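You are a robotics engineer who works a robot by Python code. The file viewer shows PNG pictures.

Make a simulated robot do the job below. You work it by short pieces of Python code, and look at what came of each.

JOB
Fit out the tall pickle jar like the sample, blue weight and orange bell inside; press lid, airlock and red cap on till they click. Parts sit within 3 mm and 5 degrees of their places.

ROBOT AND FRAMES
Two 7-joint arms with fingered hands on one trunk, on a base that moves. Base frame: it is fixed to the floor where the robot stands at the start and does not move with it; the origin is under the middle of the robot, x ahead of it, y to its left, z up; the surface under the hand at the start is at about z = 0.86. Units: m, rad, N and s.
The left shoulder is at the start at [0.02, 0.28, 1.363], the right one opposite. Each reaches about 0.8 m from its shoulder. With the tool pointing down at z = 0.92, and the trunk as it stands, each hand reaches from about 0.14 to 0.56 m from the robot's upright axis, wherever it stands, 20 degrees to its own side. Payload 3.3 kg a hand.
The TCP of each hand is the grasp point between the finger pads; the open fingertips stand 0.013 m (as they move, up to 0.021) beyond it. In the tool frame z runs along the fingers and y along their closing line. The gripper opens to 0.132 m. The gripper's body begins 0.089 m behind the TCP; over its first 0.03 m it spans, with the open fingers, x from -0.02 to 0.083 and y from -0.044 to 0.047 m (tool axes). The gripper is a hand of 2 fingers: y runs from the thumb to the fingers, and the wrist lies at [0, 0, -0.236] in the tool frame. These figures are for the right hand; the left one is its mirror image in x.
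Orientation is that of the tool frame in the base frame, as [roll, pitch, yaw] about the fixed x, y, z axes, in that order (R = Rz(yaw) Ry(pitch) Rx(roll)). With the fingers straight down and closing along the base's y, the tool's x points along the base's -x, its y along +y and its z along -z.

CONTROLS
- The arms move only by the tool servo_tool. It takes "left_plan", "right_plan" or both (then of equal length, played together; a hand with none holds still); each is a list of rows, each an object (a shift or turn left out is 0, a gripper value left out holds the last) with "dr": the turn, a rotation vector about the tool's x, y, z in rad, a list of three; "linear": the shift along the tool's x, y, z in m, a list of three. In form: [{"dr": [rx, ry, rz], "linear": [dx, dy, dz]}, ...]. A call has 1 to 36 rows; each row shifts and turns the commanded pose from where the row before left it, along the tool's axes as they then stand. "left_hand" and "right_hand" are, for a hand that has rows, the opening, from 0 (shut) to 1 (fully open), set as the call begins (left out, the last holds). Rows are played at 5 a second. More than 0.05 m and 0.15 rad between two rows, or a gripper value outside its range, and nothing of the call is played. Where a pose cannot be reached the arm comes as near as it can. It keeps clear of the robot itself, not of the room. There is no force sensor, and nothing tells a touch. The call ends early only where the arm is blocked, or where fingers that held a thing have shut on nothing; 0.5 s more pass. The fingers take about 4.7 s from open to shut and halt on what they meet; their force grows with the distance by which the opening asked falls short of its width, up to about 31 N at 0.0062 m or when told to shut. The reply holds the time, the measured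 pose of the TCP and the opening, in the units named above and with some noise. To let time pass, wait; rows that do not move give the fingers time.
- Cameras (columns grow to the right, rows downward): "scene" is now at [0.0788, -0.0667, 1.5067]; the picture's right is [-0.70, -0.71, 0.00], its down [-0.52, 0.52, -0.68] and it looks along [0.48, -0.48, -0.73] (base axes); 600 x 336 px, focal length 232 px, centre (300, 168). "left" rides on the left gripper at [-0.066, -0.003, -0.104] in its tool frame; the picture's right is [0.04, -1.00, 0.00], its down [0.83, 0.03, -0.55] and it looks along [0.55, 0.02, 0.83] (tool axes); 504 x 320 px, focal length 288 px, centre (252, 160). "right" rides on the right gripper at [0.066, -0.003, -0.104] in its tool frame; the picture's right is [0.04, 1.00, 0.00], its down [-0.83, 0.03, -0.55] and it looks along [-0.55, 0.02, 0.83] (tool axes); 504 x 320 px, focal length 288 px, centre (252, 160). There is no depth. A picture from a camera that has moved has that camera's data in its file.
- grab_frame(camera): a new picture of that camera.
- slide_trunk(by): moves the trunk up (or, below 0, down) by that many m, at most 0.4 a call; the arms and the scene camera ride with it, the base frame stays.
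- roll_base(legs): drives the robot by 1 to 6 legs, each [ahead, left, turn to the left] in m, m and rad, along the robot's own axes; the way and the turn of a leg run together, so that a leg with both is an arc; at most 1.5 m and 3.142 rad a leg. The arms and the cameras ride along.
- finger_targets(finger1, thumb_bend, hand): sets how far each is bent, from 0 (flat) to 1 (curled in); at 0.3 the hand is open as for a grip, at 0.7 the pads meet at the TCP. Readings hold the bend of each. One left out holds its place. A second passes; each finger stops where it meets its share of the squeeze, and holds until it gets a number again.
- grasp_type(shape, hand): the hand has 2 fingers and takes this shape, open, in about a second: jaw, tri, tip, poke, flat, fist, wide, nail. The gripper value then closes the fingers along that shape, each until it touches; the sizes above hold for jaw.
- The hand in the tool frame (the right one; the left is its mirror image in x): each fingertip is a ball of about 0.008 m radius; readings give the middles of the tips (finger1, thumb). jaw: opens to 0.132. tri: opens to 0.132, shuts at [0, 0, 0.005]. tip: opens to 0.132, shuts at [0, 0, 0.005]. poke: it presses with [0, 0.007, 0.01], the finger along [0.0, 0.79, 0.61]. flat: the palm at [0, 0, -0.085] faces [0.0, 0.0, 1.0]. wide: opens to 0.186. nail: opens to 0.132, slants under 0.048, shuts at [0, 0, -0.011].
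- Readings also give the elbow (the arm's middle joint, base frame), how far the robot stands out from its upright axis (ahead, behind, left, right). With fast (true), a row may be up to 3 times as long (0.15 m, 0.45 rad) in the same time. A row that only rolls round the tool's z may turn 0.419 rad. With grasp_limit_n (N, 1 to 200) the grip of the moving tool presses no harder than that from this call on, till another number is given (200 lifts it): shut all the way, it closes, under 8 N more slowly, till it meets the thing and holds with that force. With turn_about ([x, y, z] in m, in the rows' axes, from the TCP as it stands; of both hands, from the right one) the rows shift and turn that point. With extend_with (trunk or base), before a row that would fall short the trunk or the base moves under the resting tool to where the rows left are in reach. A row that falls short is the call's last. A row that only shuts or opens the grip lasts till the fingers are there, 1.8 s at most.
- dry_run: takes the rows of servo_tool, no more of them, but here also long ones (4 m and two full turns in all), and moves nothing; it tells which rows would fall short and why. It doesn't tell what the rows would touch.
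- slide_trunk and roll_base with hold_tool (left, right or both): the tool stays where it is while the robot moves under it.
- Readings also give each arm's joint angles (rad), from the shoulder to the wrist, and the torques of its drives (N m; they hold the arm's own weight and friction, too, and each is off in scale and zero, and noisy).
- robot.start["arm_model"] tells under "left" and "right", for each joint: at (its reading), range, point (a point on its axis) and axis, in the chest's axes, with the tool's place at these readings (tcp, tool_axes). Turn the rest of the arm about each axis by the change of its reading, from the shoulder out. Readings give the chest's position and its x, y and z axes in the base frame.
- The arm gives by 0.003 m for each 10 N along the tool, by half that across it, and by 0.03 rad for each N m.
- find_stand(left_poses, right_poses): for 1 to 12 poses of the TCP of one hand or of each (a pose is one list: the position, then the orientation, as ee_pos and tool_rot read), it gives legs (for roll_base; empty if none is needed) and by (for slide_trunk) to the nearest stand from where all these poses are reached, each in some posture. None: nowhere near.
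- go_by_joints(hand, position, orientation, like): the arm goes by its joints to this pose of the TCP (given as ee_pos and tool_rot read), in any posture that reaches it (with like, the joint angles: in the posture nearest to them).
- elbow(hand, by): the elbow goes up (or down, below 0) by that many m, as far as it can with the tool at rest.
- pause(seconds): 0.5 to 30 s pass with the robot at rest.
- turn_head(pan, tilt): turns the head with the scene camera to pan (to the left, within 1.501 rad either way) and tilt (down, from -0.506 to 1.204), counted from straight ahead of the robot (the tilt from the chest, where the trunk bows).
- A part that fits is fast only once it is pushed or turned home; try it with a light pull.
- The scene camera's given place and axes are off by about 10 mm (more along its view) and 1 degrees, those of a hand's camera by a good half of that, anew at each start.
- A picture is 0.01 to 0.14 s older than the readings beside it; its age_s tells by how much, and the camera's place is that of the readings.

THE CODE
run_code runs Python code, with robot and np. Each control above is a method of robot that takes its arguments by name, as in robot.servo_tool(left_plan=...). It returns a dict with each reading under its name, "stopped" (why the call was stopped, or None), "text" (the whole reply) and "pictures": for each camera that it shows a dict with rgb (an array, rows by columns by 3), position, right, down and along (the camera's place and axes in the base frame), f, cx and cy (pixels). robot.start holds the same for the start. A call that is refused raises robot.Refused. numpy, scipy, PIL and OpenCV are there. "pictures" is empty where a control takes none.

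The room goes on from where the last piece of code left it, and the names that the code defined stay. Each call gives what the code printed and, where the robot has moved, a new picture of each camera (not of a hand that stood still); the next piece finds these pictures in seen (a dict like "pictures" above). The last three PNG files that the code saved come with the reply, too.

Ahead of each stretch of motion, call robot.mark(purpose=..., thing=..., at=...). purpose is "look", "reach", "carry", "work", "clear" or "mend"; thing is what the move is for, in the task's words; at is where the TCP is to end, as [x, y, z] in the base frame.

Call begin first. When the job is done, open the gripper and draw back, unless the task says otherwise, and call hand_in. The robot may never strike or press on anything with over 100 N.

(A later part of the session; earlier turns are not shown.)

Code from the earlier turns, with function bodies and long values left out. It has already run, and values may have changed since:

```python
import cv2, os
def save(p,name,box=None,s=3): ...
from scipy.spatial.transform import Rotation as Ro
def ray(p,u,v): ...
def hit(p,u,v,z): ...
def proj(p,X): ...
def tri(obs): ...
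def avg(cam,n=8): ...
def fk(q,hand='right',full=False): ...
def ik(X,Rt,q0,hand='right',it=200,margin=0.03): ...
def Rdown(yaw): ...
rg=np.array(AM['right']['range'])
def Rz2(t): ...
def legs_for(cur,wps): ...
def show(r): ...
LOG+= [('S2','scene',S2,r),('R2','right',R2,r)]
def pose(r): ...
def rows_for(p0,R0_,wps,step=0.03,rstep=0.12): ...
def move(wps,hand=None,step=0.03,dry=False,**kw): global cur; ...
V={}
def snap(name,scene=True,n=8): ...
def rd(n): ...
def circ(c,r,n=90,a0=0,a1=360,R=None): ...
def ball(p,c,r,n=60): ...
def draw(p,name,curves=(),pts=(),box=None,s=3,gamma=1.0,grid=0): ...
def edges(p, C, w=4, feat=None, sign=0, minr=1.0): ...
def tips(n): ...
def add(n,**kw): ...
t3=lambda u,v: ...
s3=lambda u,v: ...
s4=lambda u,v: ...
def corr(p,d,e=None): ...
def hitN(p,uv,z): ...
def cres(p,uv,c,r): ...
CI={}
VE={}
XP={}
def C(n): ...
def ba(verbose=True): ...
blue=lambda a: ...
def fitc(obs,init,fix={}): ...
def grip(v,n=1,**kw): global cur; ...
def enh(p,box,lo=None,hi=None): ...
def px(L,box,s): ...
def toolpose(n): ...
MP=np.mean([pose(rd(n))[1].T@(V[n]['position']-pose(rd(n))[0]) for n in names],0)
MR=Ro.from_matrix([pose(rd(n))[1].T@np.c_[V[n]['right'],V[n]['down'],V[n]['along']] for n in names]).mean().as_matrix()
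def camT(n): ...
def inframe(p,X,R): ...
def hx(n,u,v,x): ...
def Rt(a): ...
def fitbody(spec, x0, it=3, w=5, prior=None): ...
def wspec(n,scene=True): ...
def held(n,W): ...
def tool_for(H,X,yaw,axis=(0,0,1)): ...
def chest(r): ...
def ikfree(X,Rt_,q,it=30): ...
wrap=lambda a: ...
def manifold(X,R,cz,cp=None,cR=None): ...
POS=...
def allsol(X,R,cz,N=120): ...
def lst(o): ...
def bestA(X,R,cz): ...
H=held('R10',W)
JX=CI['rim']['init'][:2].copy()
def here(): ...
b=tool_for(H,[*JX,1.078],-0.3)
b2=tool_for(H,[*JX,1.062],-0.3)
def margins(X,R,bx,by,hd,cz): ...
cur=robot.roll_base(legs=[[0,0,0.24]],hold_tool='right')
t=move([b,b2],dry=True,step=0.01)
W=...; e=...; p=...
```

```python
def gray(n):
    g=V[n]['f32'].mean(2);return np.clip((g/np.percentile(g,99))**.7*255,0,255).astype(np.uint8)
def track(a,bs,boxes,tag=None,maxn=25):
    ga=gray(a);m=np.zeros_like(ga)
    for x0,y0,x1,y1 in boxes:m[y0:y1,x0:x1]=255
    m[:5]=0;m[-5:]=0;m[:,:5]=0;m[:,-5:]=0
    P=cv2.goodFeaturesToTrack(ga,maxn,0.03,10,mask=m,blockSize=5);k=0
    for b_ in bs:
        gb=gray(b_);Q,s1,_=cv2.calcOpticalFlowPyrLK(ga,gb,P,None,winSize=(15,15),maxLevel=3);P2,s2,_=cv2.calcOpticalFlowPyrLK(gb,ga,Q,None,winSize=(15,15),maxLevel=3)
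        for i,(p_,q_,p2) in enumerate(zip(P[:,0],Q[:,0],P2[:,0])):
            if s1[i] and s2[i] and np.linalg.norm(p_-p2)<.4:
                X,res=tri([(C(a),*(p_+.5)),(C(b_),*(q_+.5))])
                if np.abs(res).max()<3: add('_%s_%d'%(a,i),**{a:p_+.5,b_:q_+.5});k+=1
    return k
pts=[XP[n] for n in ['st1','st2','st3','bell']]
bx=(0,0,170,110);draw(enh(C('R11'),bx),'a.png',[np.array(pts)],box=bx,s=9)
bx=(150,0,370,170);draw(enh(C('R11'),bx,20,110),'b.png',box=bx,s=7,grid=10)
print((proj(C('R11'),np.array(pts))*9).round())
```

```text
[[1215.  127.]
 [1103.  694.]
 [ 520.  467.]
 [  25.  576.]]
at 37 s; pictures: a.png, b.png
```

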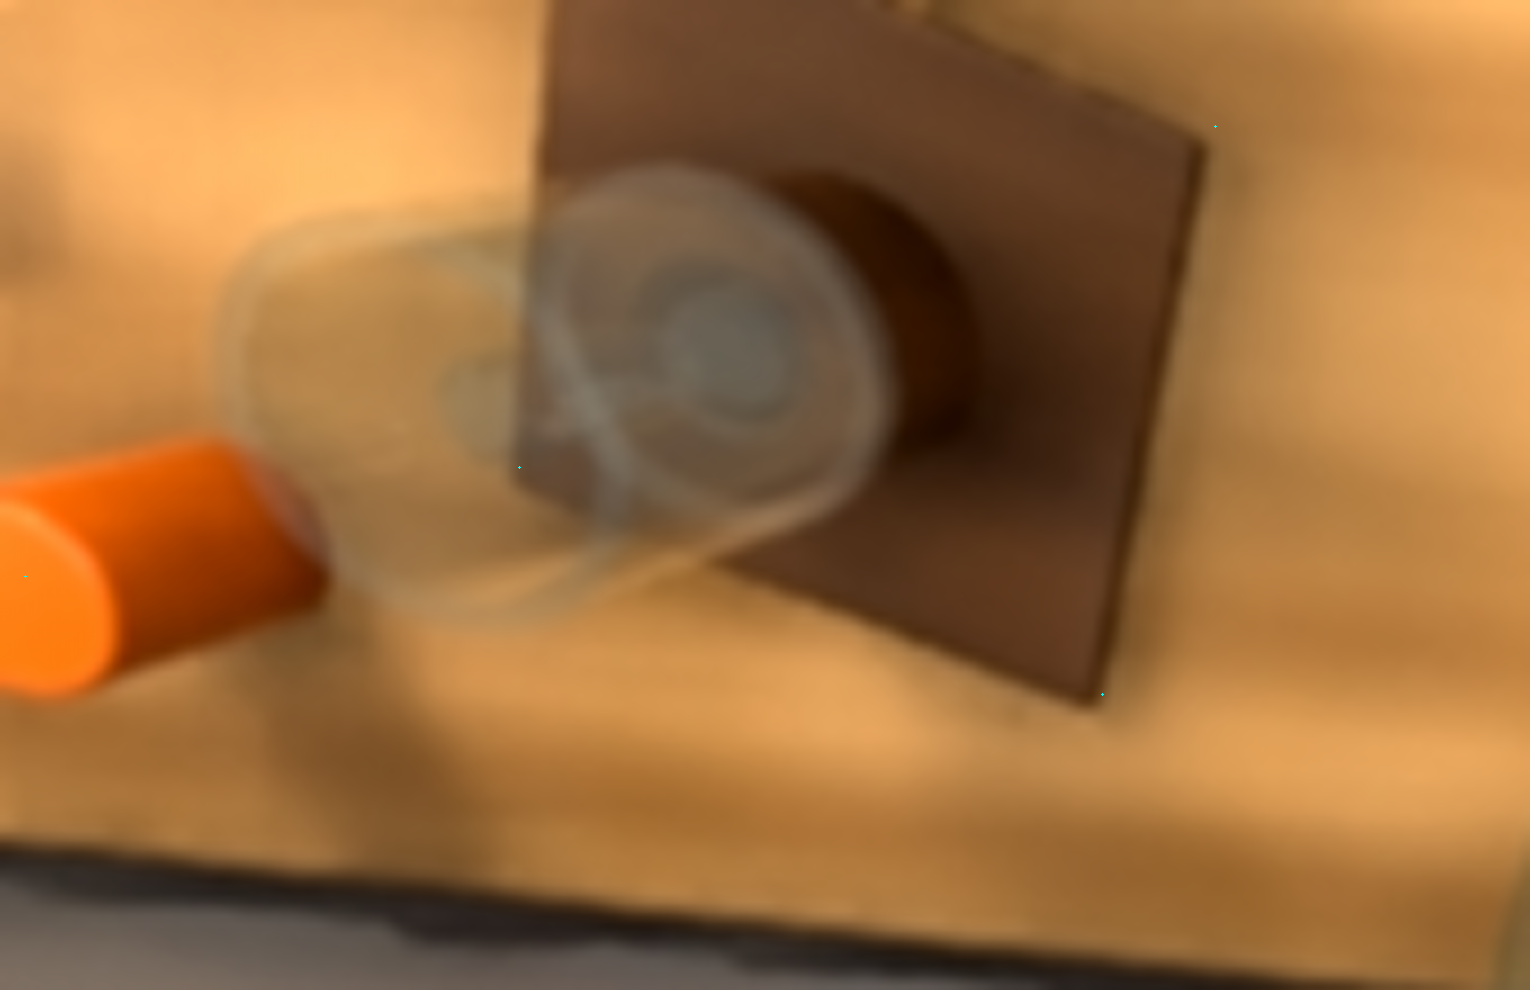

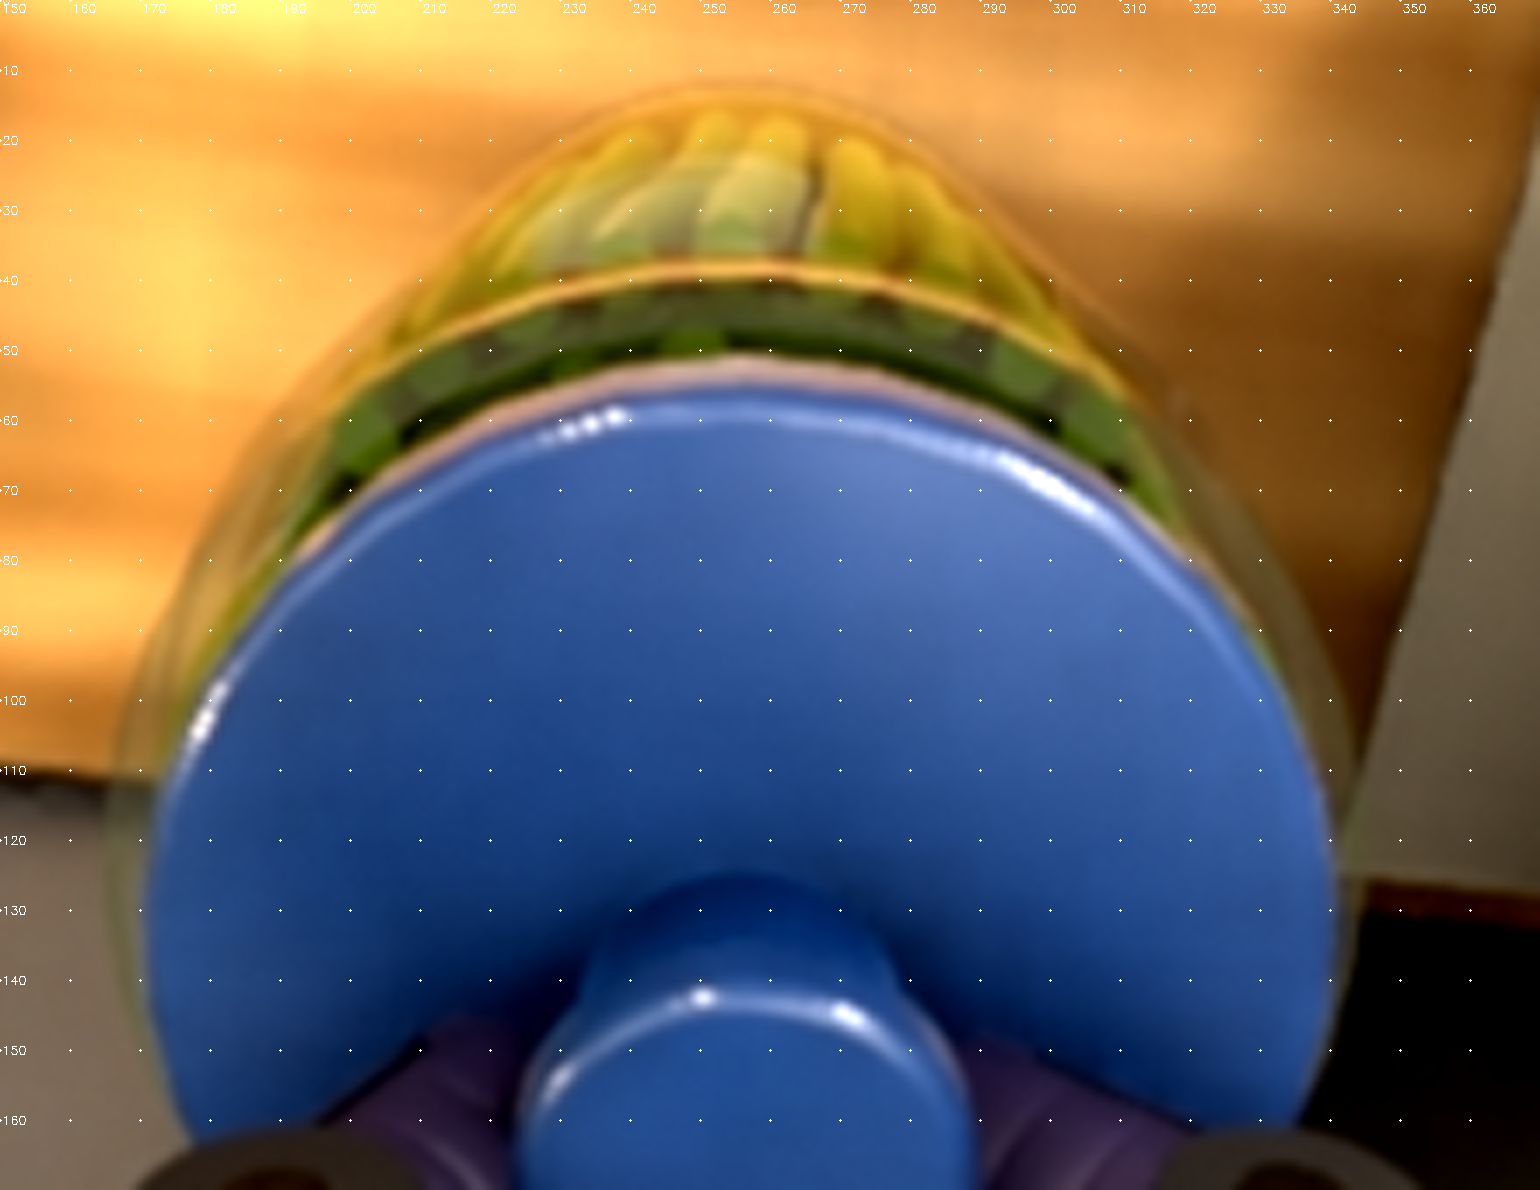

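```python
def fuse(n):
    if V[n].get('fused'):return
    p,R=pose(rd(n));c=corr(V[n],np.zeros(6));A=Ro.from_matrix([R@MR,np.c_[c['right'],c['down'],c['along']]]).mean().as_matrix()
    V[n]=dict(V[n]);V[n]['position']=(c['position']+p+R@MP)/2;V[n]['right'],V[n]['down'],V[n]['along']=A.T;V[n]['fused']=True
for n in list(V):
    if n[0]=='R':
        p,R=pose(rd(n));c=corr(V[n],np.zeros(6));print(n,((c['position']-p-R@MP)*1e3).round(1),(Ro.from_matrix((R@MR).T@np.c_[c['right'],c['down'],c['along']]).as_rotvec()*1e3).round(1));fuse(n)
def snap(name,scene=True,n=12):
    V['R'+name]=avg('right',n);LOG.append(('R'+name,'right',V['R'+name],cur));fuse('R'+name)
    if scene: V['S'+name]=avg('scene',n);LOG.append(('S'+name,'scene',V['S'+name],cur))
add('st1',R11=(1208/9,143/9));add('st2',R11=(1096/9,710/9));add('st3',R11=(513/9,484/9))
print(track('R10',['R9','R11'],[(420,0,504,200),(0,0,160,85)]))
CI['rimo']=dict(init=[.689,-.5085,1.049,.0475],obs=dict(
 R11=px([(140,1010),(108,850),(114,730),(150,600),(215,490),(295,395),(440,315),(570,272),(730,256),(900,277),(1050,330),(1225,470),(1300,585),(1350,710),(1367,880),(1343,1010)],(150,0),7),
 R10=px([(570,311),(690,269),(830,254),(950,270),(1050,305),(1200,420),(1270,510),(1320,610),(1338,690)],(150,0),7),
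 R8=px([(1035,770),(1000,650),(910,565),(730,537),(630,548),(510,595),(390,672),(300,765),(560,1164),(665,1153),(805,1098),(907,1022),(984,930),(1028,830)],(320,60),8)))
CI['rimi']=dict(init=[.689,-.5085,1.048,.044],obs=dict(R11=px([(330,485),(405,425),(520,367),(620,340),(760,333),(880,346),(1040,407),(1125,470),(165,700),(205,610)],(150,0),7),R10=px([(660,335),(760,315),(830,314),(900,322),(970,340),(1050,372)],(150,0),7),R8=px([(560,600),(650,580),(750,570),(400,700),(300,820),(1005,770),(800,1080),(560,1147)],(320,60),8)))
ba(False)
for n in ['R8','R9','R10','R11']:print(n,(VE[n]*1e3).round(1))
W,e,cw=fitbody(wspec('11',False),W,w=3);print(W,e,toolpose('R11')[0])
```

```text
R0 [0.1 0.3 1.1] [ 0.9 -5.  -0.7]
R2 [-0.5 -0.3 -0.8] [-2.9 -0.1 -0.8]
R3 [-0.7  0.9 -0.4] [ 0.3 -0.3  1.4]
R4 [0.3 0.1 0.1] [-0.4  2.5 -0.2]
R5 [-0.8 -0.9 -0.7] [-0.3  2.9 -0.3]
R6 [ 1.2  0.3 -0.2] [ 0.6 -1.1  2.1]
R7 [ 0.8 -1.5  0.9] [ 1.6  0.5 -0.2]
R8 [-0.7  0.8 -0. ] [ 0.2  0.5 -1.4]
R9 [-0.5 -0.1 -2.2] [-0.9 -0.4  1.5]
R10 [-0.8  2.  -0.7] [-2.4 -1.6  1.2]
R11 [ 1.3 -0.4  0.4] [-0.4 -1.7 -0.8]
31
disc [0.8841 0.075  0.8696 0.0414] [0.0011 0.0007 0.0017 0.0003] {'R2': 0.12, 'R3': 0.16, 'R4': 0.21, 'S4': 0.4}
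knobc [0.8835 0.0755 0.8948 0.0137] [0.001  0.0007 0.0016 0.0002] {'R2': 0.18, 'R3': 0.27, 'R4': 0.23, 'R5': 0.15, 'R6': 0.24}
rim [ 0.6903 -0.5094  1.0471  0.0464] [0.001  0.0008 0.0014 0.0003] {'R8': 0.5, 'S8': 0.41, 'R10': 0.13}
tips [ 0.69   -0.5097  1.0005  0.0429] [0.0012 0.0008 0.0015 0.0002] {'R8': 0.38, 'S8': 0.3, 'R0': 0.54}
rimo [ 0.6896 -0.5095  1.0474  0.0478] [0.001  0.0008 0.0014 0.0003] {'R11': 1.01, 'R10': 0.41, 'R8': 0.58}
rimi [ 0.6908 -0.5099  1.0475  0.0447] [0.001  0.0008 0.0014 0.0003] {'R11': 0.65, 'R10': 0.1, 'R8': 0.38}
R [ 0.0004 -0.0084 -0.0019 -0.0079 -0.0088  0.0033] [0.0007 0.0007 0.0014 0.0023 0.0022 0.0019]
S [-0.0102 -0.0053  0.0065  0.0027 -0.014  -0.0093] [0.0015 0.0021 0.0016 0.0029 0.0018 0.0015]
cost 179.38462091441428 628
R8 [-0.1 -0.1  0.2  1.6 -0.2 -0.1]
R9 [-0.4 -0.2 -0.5 -0.3  2.1 -1.7]
R10 [ 0.4  0.6  0.1 -0.7 -1.8  1.4]
R11 [ 0.3 -0.1 -0.1  0.8 -0.2 -0. ]
[ 0.6896 -0.5087  1.0599 -0.0125  0.0037] 0.41 [ 0.6927 -0.5097  1.08  ]
at 37 s; pictures: none, as the robot has not moved
```

```python
def rel(ds,step=0.01,hand=None,rot=None,**kw):
    # shifts in the base frame, cumulative, from the present pose
    p,R=pose(cur);R1=R if rot is None else cv2.Rodrigues(np.array(rot,float))[0]@R
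    w=[(p+np.array(d[:3]),R1,d[3] if len(d)>3 else step) for d in ds]
    t=move(w,dry=True)
    if 'every row' not in t: print(t);raise RuntimeError('not in reach')
    return move(w,hand=hand,**kw)
rel([(.0007,-.001,-.003),(.0007,-.001,-.039,.009),(.0007,-.001,-.048,.005)])
snap('12')
p,R=toolpose('R12');W,e,cw=fitbody(wspec('12',False)[:3]+wspec('12',False)[4:],[*(p+R@H[0]),0,0],w=3);print(W,e,p)
x=CI['rim']['init'];cj=[circ(x[:3],.0447),circ(x[:3],.0478)]
draw(C('R12'),'a.png',cj,box=(100,0,410,280),s=4,gamma=.7)
draw(C('S12'),'b.png',[],box=(310,90,390,210),s=10,gamma=.7)
```

```text
{'stopped': None, 't': 38.9, 'right_ee_pos': [0.693, -0.5099, 1.0334], 'right_tool_rot': [-3.136, -0.072, 2.843], 'right_finger_gap': 0.0168, 'right_fingertips': [[-0.0002, 0.016, 0.0036], [0.0001, -0.0151, 0.0042]], 'right_joint angles': [-0.702, 2.145, 0.321, 1.513, -1.148, 0.515, 1.267], 'right_joint torques': [7.67, 8.53, 4.08, -1.7, 0.17, 0.27, 0.02], 'right_elbow': [0.5291, -0.6048, 1.4007], 'robot x, y, heading': [0.0982, -0.2798, 0.643], 'chest position': [0.1043, -0.2798, 1.2928]}
err mm [0.1 0.8 1.6] rot [ 0.001  -0.0003 -0.0011]
[ 0.6887 -0.5095  1.0152 -0.0005  0.0014] 0.16 [ 0.6932 -0.5104  1.0332]
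at 39 s; pictures: scene, right, a.png, b.png
```

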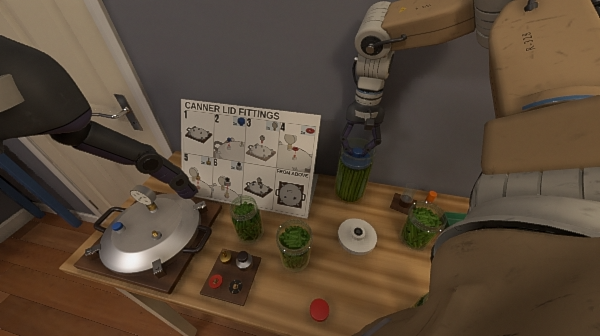

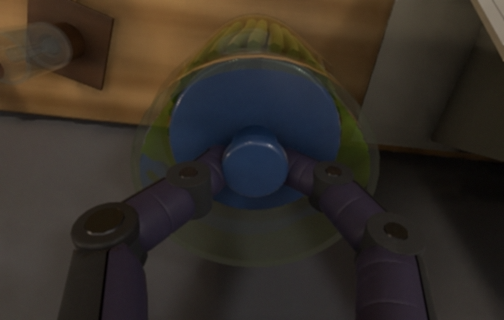

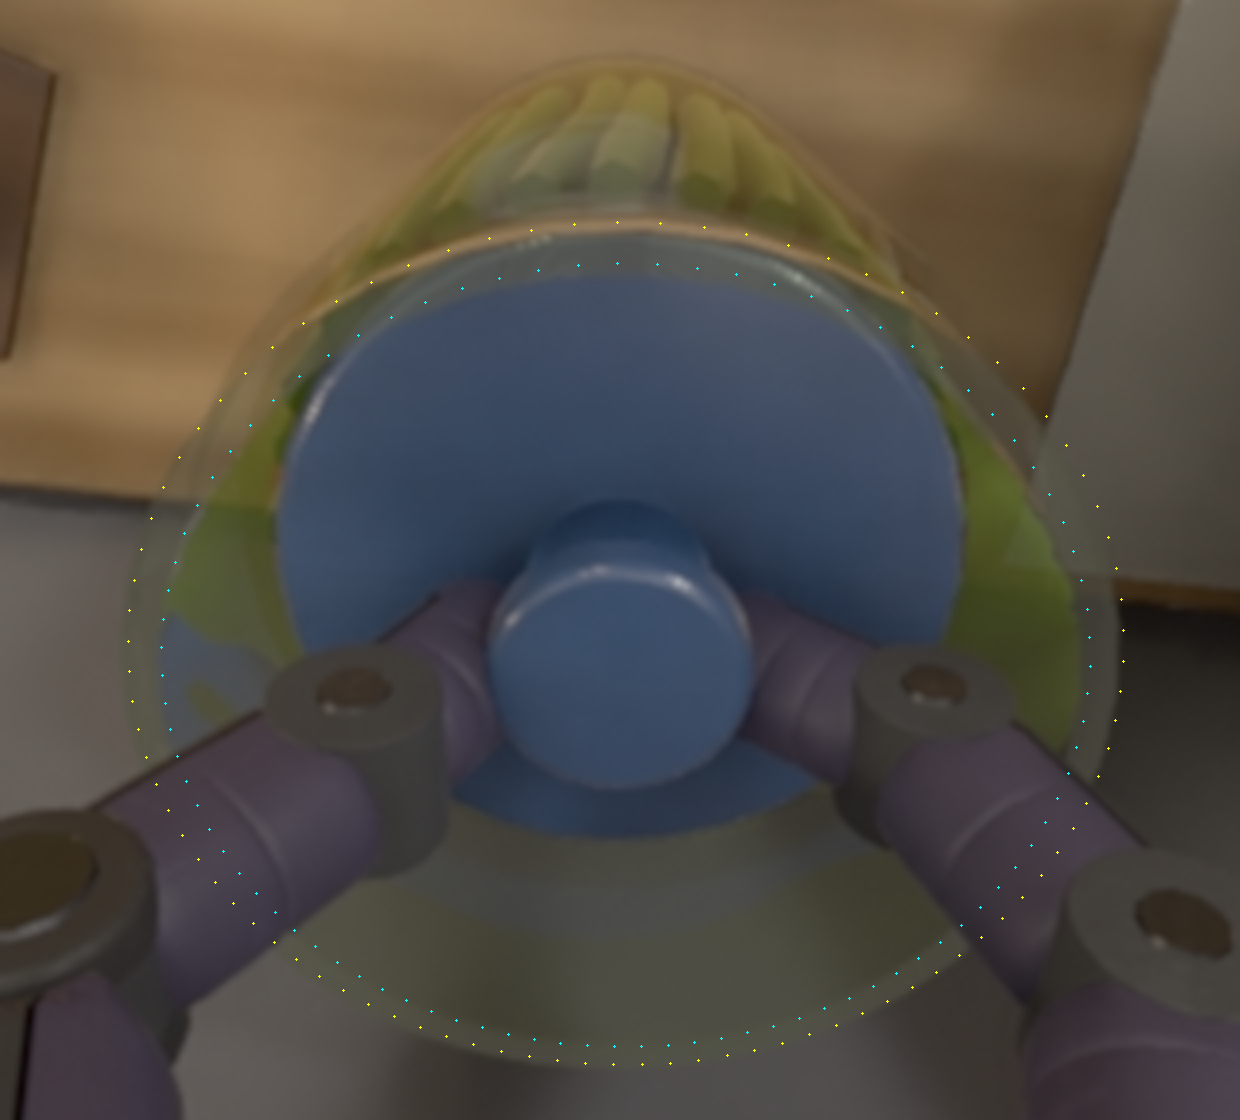

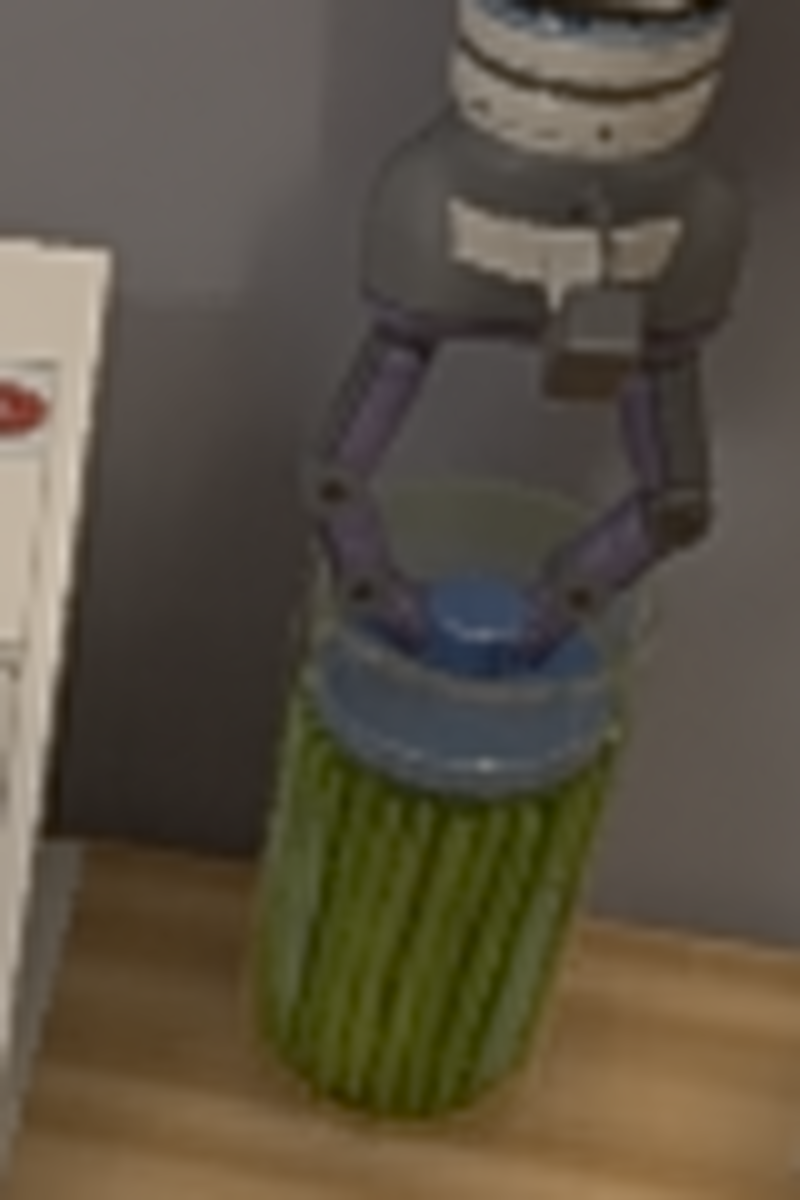

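```python
c12=C('R12');x=CI['rimo']['init']
Eo=np.vstack([edges(c12,circ(x[:3],.0478,n_,a0,a1),3,minr=.3) for a0,a1,n_ in [(-55,25,14),(62,105,8),(-135,-100,8)]])
Ei=np.vstack([edges(c12,circ(x[:3]+[.001,0,0],.0447,n_,a0,a1),3.5,minr=.3) for a0,a1,n_ in [(135,190,10),(65,100,6),(-122,-100,5)]])
print(fitc([(c12,Eo)],x,{3:.0478}),fitc([(c12,Eo)],x,{2:1.0475}),fitc([(c12,Ei)],x,{3:.0447}),fitc([(c12,Ei)],x,{2:1.0475}))
CI['rimo']['obs']['R12']=Eo;CI['rimi']['obs']['R12']=Ei
add('st1',R12=(100+57/4,73/4));add('st2',R12=(100+9/4,360/4))
ba(False)
for n in ['6','11','12']:
    p,R=toolpose('R'+n);s=wspec(n,False);c_=C('R'+n)
    s=[s[0],(c_,0,.0414,60,105,blue,-1),(c_,0,.0414,-135,-85,blue,-1),s[4],(c_,.025,.0137,-125,95,None,0)]
    W,e,cw=fitbody(s,[*(p+R@H[0]),0,0],w=5);print(n,W,e,p,W[:3]-p)
draw(C('R12'),'a.png',cw,np.vstack([Eo,Ei]),box=(100,0,410,280),s=4,gamma=.7)
```

```text
(array([ 0.6904, -0.5101,  1.0475,  0.0478]), 0.12) (array([ 0.6904, -0.5101,  1.0475,  0.0478]), 0.12) (array([ 0.6911, -0.5102,  1.0467,  0.0447]), 0.35) (array([ 0.6905, -0.5101,  1.0475,  0.0443]), 0.35)
disc [0.8836 0.075  0.8697 0.0414] [0.0011 0.0007 0.0017 0.0003] {'R2': 0.11, 'R3': 0.17, 'R4': 0.21, 'S4': 0.4}
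knobc [0.8832 0.0754 0.8951 0.0136] [0.001  0.0007 0.0016 0.0002] {'R2': 0.17, 'R3': 0.27, 'R4': 0.24, 'R5': 0.15, 'R6': 0.25}
rim [ 0.6904 -0.5097  1.0466  0.0464] [0.0009 0.0007 0.0013 0.0002] {'R8': 0.47, 'S8': 0.42, 'R10': 0.14}
tips [ 0.69   -0.5098  0.9997  0.0429] [0.0011 0.0008 0.0015 0.0002] {'R8': 0.38, 'S8': 0.31, 'R0': 0.52}
rimo [ 0.6898 -0.5099  1.047   0.0479] [0.0009 0.0007 0.0013 0.0003] {'R11': 1.1, 'R10': 0.39, 'R8': 0.48, 'R12': 0.74}
rimi [ 0.6908 -0.51    1.0467  0.0446] [0.0009 0.0007 0.0013 0.0002] {'R11': 0.8, 'R10': 0.09, 'R8': 0.33, 'R12': 1.37}
R [ 0.0003 -0.0078 -0.0016 -0.0043 -0.0086  0.0036] [0.0007 0.0007 0.0014 0.002  0.002  0.0019]
S [-0.0103 -0.0057  0.0066  0.0017 -0.0136 -0.0094] [0.0015 0.0021 0.0016 0.0029 0.0018 0.0015]
cost 213.4818435841198 678
6 [ 0.8843  0.075   0.8688 -0.0085  0.0005] 0.16 [0.8846 0.075  0.8866] [-0.0003  0.     -0.0179]
11 [ 0.6891 -0.5089  1.0603 -0.0128  0.0084] 0.3 [ 0.6927 -0.5098  1.0799] [-0.0035  0.0009 -0.0196]
12 [ 0.6883 -0.5093  1.0149 -0.0006  0.006 ] 0.18 [ 0.6928 -0.51    1.0331] [-0.0045  0.0007 -0.0181]
at 39 s; pictures: a.png
```

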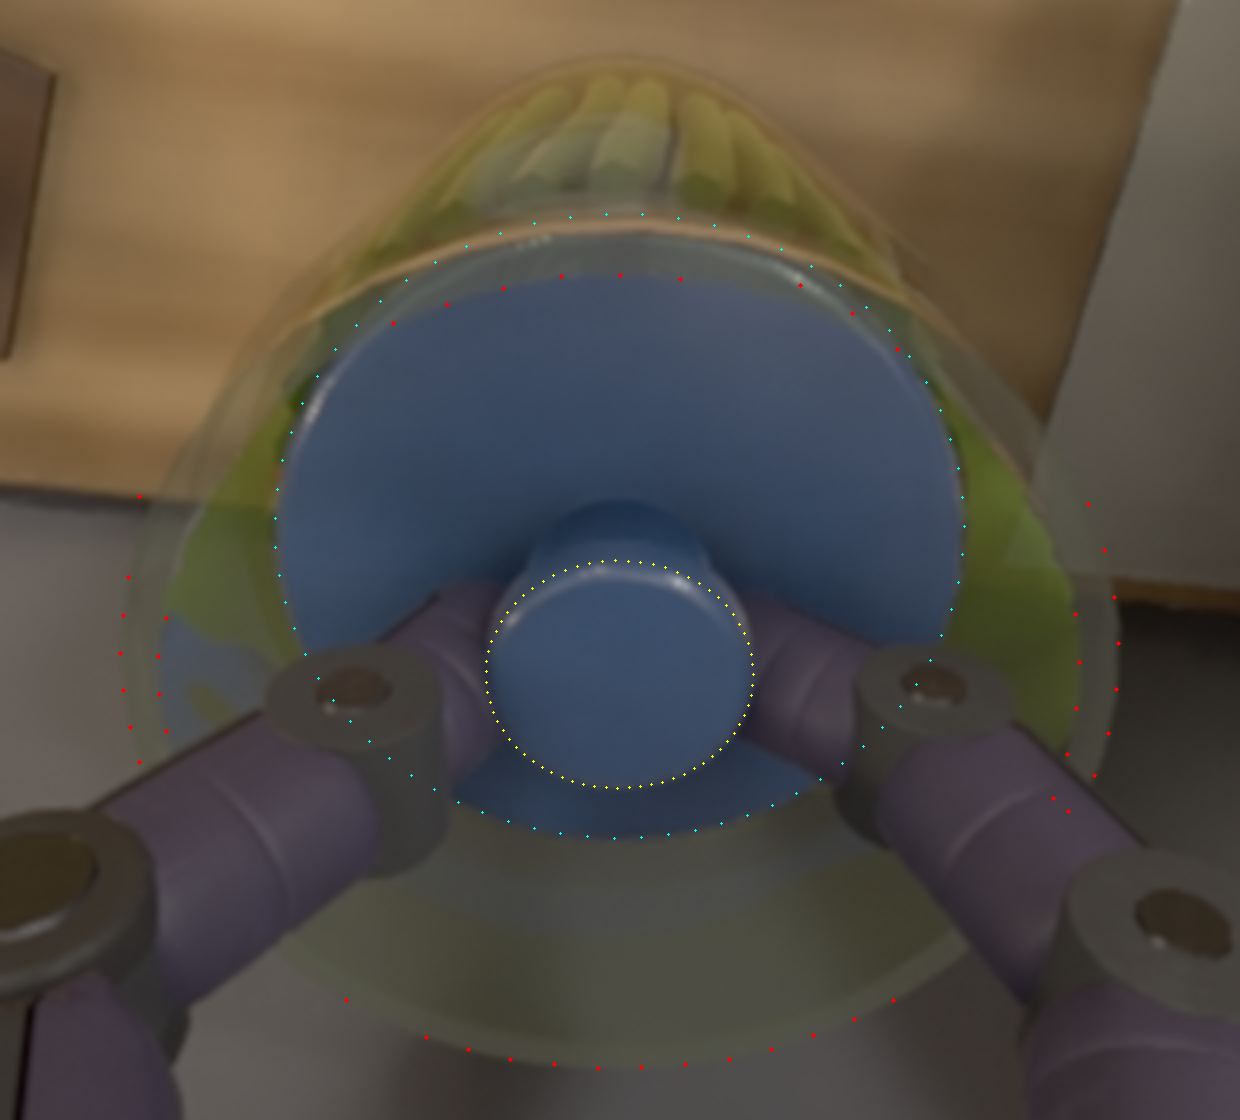

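```python
rel([(.0018,-.0006,.0008)])
snap('13',scene=False)
def wfit(n,x0,full=False):
    c_=C('R'+n);s=[(c_,0,.0414,-35,10,blue,-1),(c_,0,.0414,60,105,blue,-1),(c_,0,.0414,-135,-85,blue,-1),(c_,.025,.0137,-105,80,None,0),(c_,.025,.0137,-125,95,None,0)]
    return fitbody(s,x0,w=4)
def rimfit(n,arcs=[(-55,25,14),(62,105,8),(-135,-100,8)]):
    c_=C('R'+n);x=CI['rimo']['init']
    for w in (4,2.5):
        E=np.vstack([edges(c_,circ(x[:3],.0478,n_,a0,a1),w,minr=.3) for a0,a1,n_ in arcs]);x,e=fitc([(c_,E)],x,{3:.0478})
    return x,e,E
W,e,cw=wfit('13',W+[.0018,-.0006,0,0,0]);xr,e2,_=rimfit('13');print(W,e,xr,e2,'offset',(W[:2]-xr[:2])*1e3)
if np.linalg.norm(W[:2]-xr[:2])<0.0013:
    robot.mark(purpose='clear',thing='blue weight',at=[0.69,-0.51,1.09])
    grip(0.228,1)
    rel([(0,0,.02,.007),(-.003,0,.052,.018)])
    snap('14')
    W,e,cw=wfit('14',W);xr,e2,_=rimfit('14',[(-60,30,14),(70,120,8),(-150,-105,8)]);print(W,e,xr,e2,'offset',(W[:2]-xr[:2])*1e3)
    draw(C('R14'),'a.png',cw+[circ(xr[:3],xr[3])],box=(130,0,380,230),s=5,gamma=.7)
    draw(C('S14'),'b.png',[],box=(310,90,390,210),s=10,gamma=.7)
```

```text
{'stopped': None, 't': 39.4, 'right_ee_pos': [0.6941, -0.5103, 1.0322], 'right_tool_rot': [-3.136, -0.075, 2.846], 'right_finger_gap': 0.0168, 'right_fingertips': [[-0.0002, 0.016, 0.0036], [0.0001, -0.0151, 0.0042]], 'right_joint angles': [-0.705, 2.149, 0.318, 1.501, -1.147, 0.522, 1.258], 'right_joint torques': [9.21, 8.8, 3.85, -2.37, 0.06, -0.27, -0.02], 'right_elbow': [0.5299, -0.6041, 1.4015], 'robot x, y, heading': [0.0982, -0.2797, 0.643], 'chest position': [0.1042, -0.2795, 1.2927]}
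err mm [-0.7  0.2 -2. ] rot [0.0009 0.0029 0.003 ]
[ 0.6898 -0.5097  1.0144  0.0028  0.0053] 0.18 [ 0.6906 -0.5095  1.0465  0.0478] 0.16 offset [-0.7979 -0.2014]
{'stopped': None, 't': 40.9, 'right_ee_pos': [0.6938, -0.5111, 1.0336], 'right_tool_rot': [-3.134, -0.07, 2.847], 'right_finger_gap': 0.0285, 'right_fingertips': [[0.0, 0.0178, 0.0037], [-0.0013, -0.0221, 0.0044]], 'right_joint angles': [-0.705, 2.15, 0.318, 1.501, -1.147, 0.52, 1.258], 'right_joint torques': [7.59, 8.29, 3.75, -2.25, 0.6, -0.26, 0.06], 'right_elbow': [0.5299, -0.6041, 1.4015], 'robot x, y, heading': [0.0982, -0.2797, 0.643], 'chest position': [0.1031, -0.28, 1.2923]}
bend [0.64, 0.61]
{'stopped': None, 't': 43.0, 'right_ee_pos': [0.6913, -0.5094, 1.0833], 'right_tool_rot': [-3.141, -0.074, 2.839], 'right_finger_gap': 0.0309, 'right_fingertips': [[-0.0002, 0.0225, 0.0055], [0.0, -0.0235, 0.0038]], 'right_joint angles': [-0.571, 2.194, 0.295, 1.496, -1.258, 0.604, 1.222], 'right_joint torques': [8.19, 9.7, 4.04, -2.34, 0.04, 0.06, 0.02], 'right_elbow': [0.5156, -0.6053, 1.4259], 'robot x, y, heading': [0.0982, -0.2797, 0.643], 'chest position': [0.1041, -0.2805, 1.2923]}
err mm [ 0.5  1.7 -2.3] rot [ 0.0078  0.0018 -0.0085]
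[ 0.6892 -0.5112  1.0153  0.007  -0.0173] 0.33 [ 0.69   -0.5096  1.0429  0.0478] 0.34 offset [-0.8559 -1.6219]
at 43 s; pictures: scene, right, a.png, b.png
```

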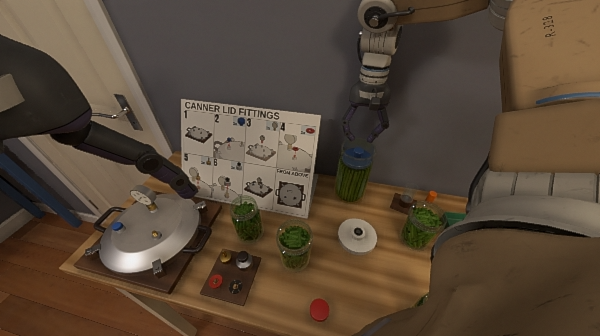

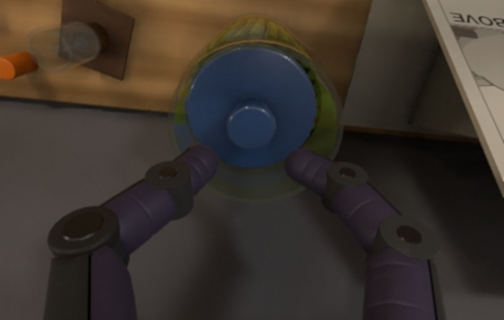

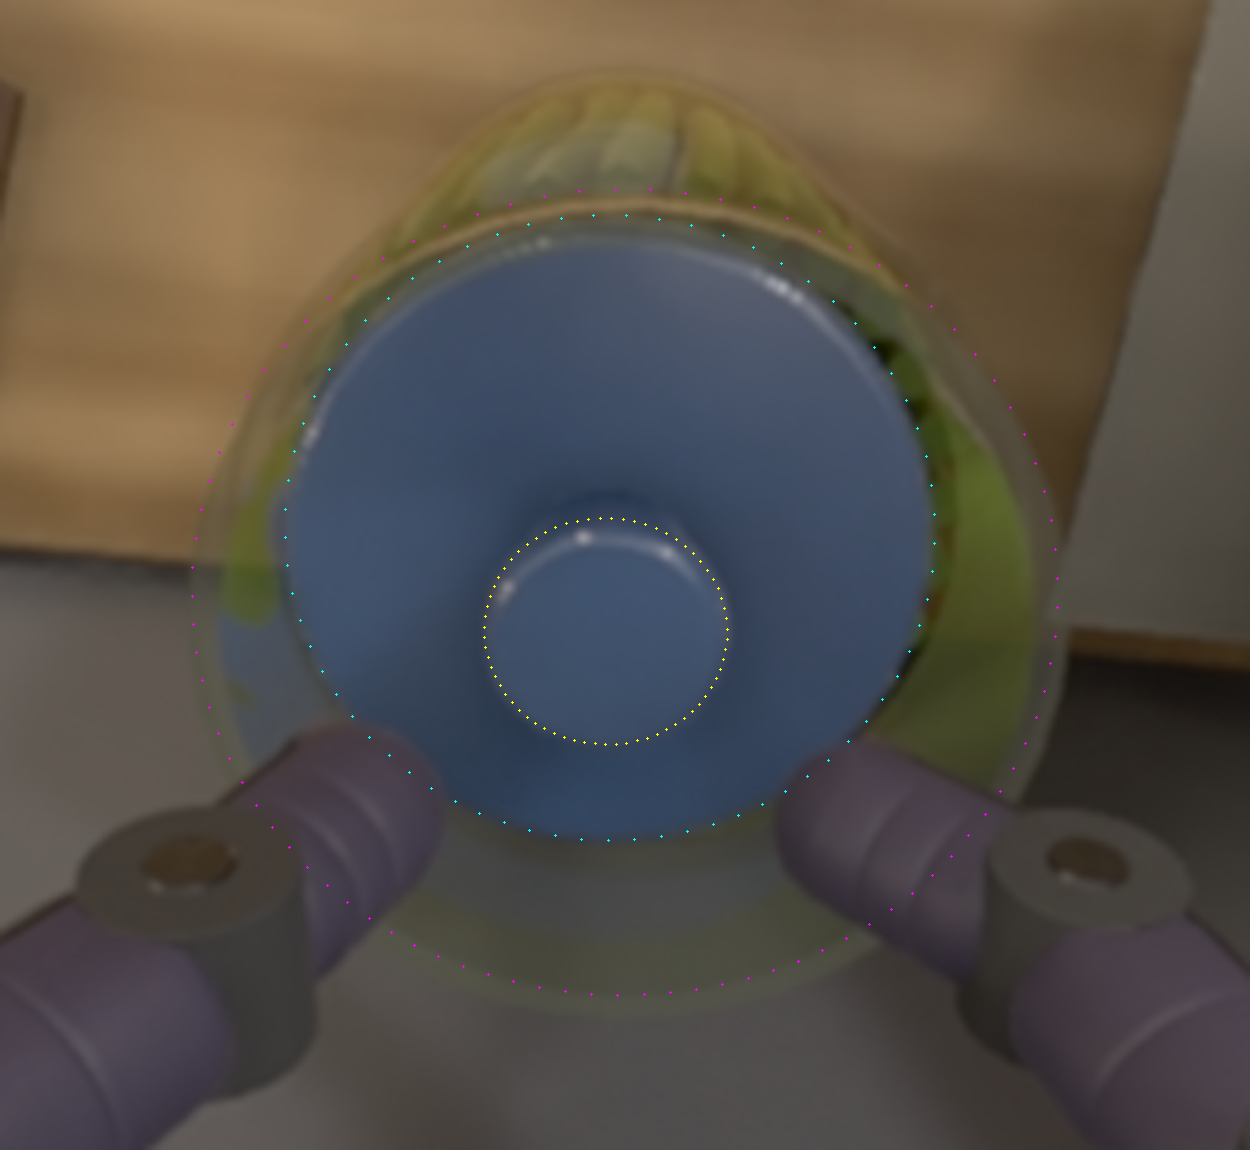

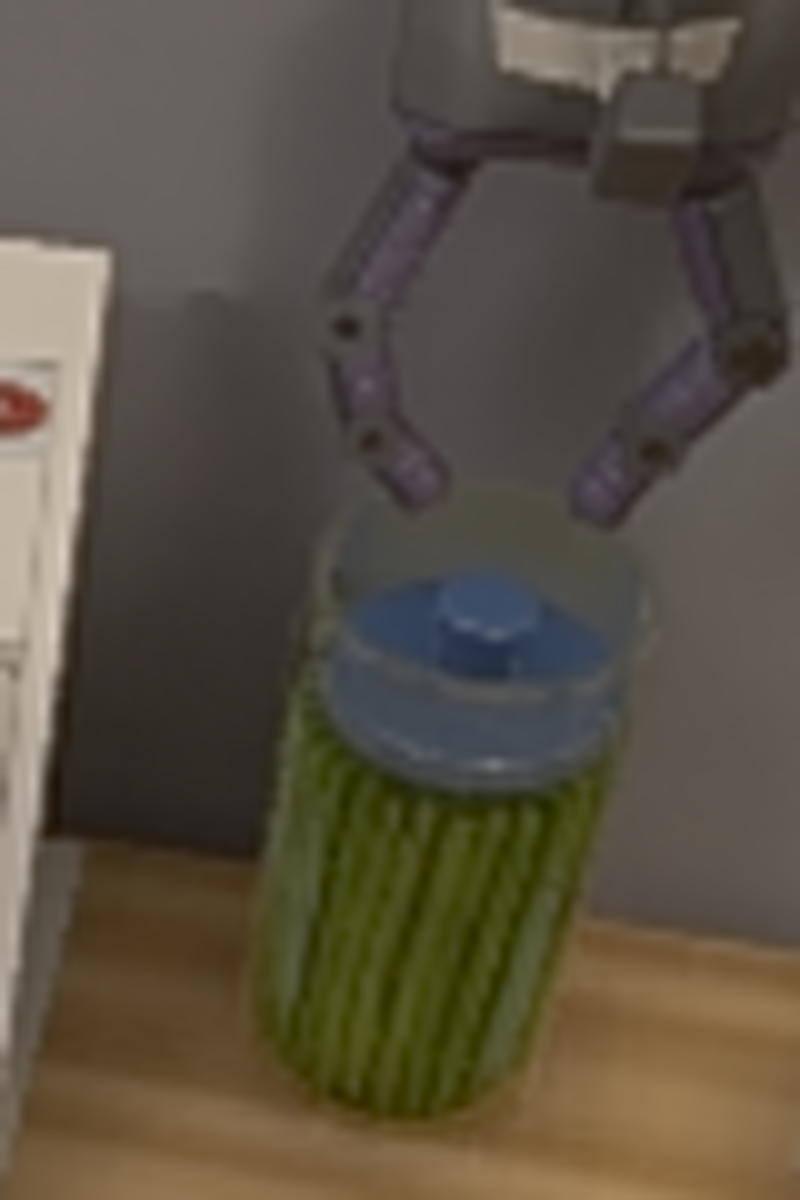

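```python
V['R14']=avg('right',32);fuse('R14')
add('st1',R14=(130+23/5,92/5));print(track('R11',['R14'],[(420,0,504,200),(0,0,160,85)]))
c_=C('R14');x=np.array([.690,-.5095,1.047,.0478])
bx=(150,20,370,215);draw(enh(c_,bx,20,100),'a.png',box=bx,s=6,grid=10)
green=lambda a:(a[...,1]-a[...,2])/(a.sum(-1)+20)*600
E=np.vstack([edges(c_,circ(x[:3],.0478,16,-50,20),3,green,-1,minr=.3),edges(c_,circ(x[:3],.0478,10,55,100),2.5,minr=.3),edges(c_,circ(x[:3],.0478,10,-135,-90),2.5,minr=.3)])
print(fitc([(c_,E)],x,{3:.0478}),fitc([(c_,E)],x,{2:1.047}))
Ew=np.vstack([edges(c_,circ(W[:3],.0414,14,-45,12),3,blue,-1),edges(c_,circ(W[:3],.0414,14,40,105),3,blue,-1)])
print(fitc([(c_,Ew)],[*W[:3],.0414],{3:.0414}),fitc([(c_,Ew)],[*W[:3],.0414],{2:1.0147,3:.0414}))
Ek=edges(c_,circ(W[:3]+[0,0,.025],.0137,30,-120,90),2.5,minr=.3)
print(fitc([(c_,Ek)],[*W[:3],.0137],{2:1.0397}))
draw(c_,'b.png',[],np.vstack([E,Ew,Ek]),box=bx,s=5,gamma=.7)
```

```text
18
(array([ 0.691 , -0.5094,  1.0465,  0.0478]), 0.14) (array([ 0.6907, -0.5094,  1.047 ,  0.0476]), 0.14)
(array([ 0.6896, -0.5111,  1.0152,  0.0414]), 0.14) (array([ 0.6899, -0.5111,  1.0147,  0.0414]), 0.16)
(array([ 0.6888, -0.5114,  1.0397,  0.0139]), 0.35)
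at 43 s; pictures: a.png, b.png
```

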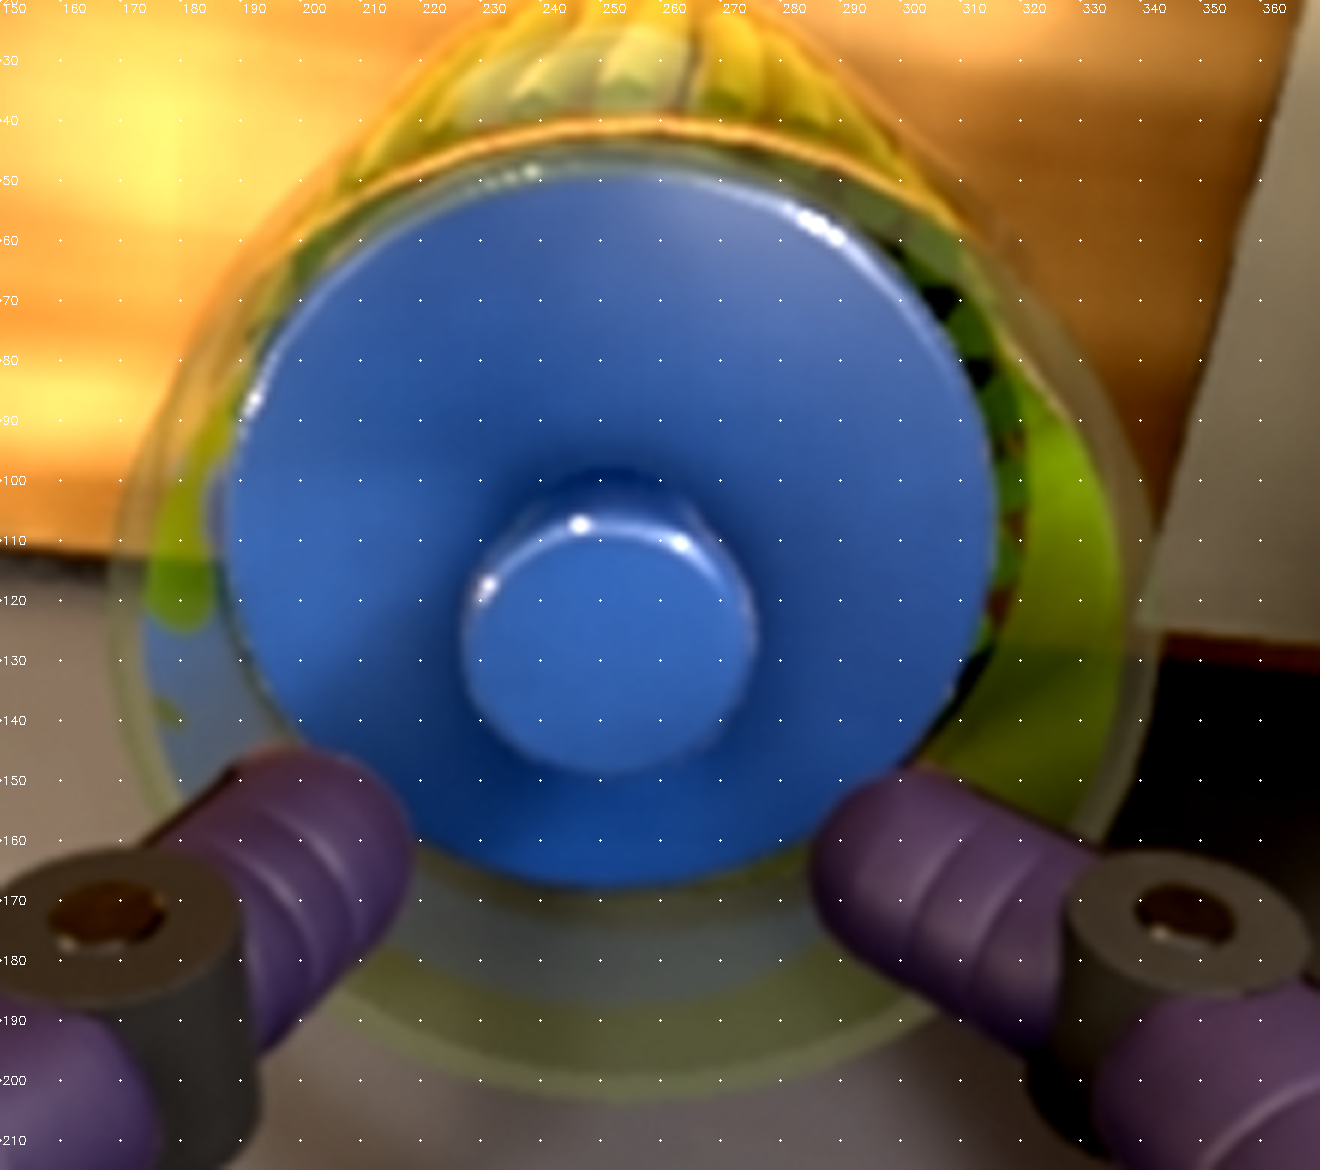

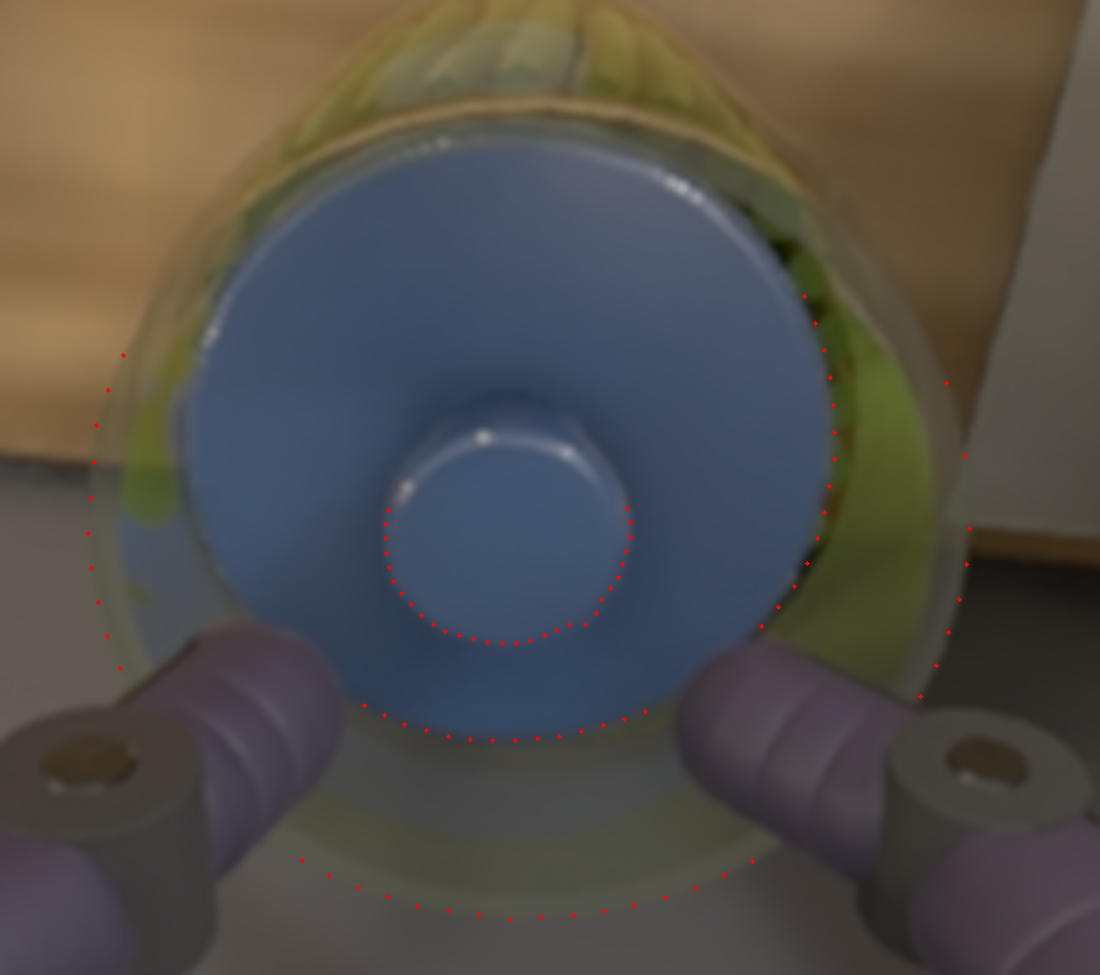

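```python
white=lambda a:a[...,2]
x=[.533,-.483,.873,.051]
arcs={'R0':(-100,70),'S8':(-110,60),'S10':(-110,60),'S11':(-110,60),'S0':(-130,40),'R8':(-20,80)}
for w in (4,2.5):
    E={n:edges(C(n),circ(x[:3],x[3],24,*a),w,white,-1) for n,a in arcs.items()}
    x,e=fitc([(C(n),uv) for n,uv in E.items()],x);print(x,e)
CI['lid']=dict(init=x,obs=E)
LX=x[:2].copy()
w=[([0.62,-0.497,1.085],Rdown(-.3)),([0.56,-0.487,1.04],Rdown(-.3)),([*LX,0.985],Rdown(-.3)),([*LX,0.945],Rdown(-.3),.02)]
t=move(w+[([*LX,0.882],Rdown(-.3))],dry=True);print(t)
if 'every row' in t:
    robot.mark(purpose='reach',thing='lid',at=[*LX,0.886])
    move(w,hand=0.42)
    snap('15')
    draw(C('R15'),'a.png',[circ(x[:3],x[3])],box=(130,0,380,230),s=5)
    draw(C('S15'),'b.png',[],box=(325,180,395,265),s=12)
```

```text
[ 0.5302 -0.483   0.8743  0.0522] 0.14
[ 0.5303 -0.483   0.8743  0.0522] 0.16
every row is in reach
right fingertips at the last pose, as now bent (base frame): [[0.537, -0.463, 0.878], [0.524, -0.508, 0.879]]
{'stopped': None, 't': 46.2, 'right_ee_pos': [0.5308, -0.4851, 0.9472], 'right_tool_rot': [-3.14, 0.004, 2.844], 'right_finger_gap': 0.0553, 'right_fingertips': [[-0.0004, 0.0363, 0.0055], [0.0005, -0.0364, 0.0051]], 'right_joint angles': [-0.661, 1.981, 0.178, 2.36, -0.972, -0.127, 1.864], 'right_joint torques': [5.58, 7.74, 3.52, 0.53, 0.03, 0.0, 0.01], 'right_elbow': [0.518, -0.6455, 1.3706], 'robot x, y, heading': [0.0982, -0.2797, 0.643], 'chest position': [0.1036, -0.2806, 1.292]}
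err mm [ 0.5439 -2.0953  2.2   ] rot [-0.0027 -0.0034  0.0024]
at 46 s; pictures: scene, right, a.png, b.png
```

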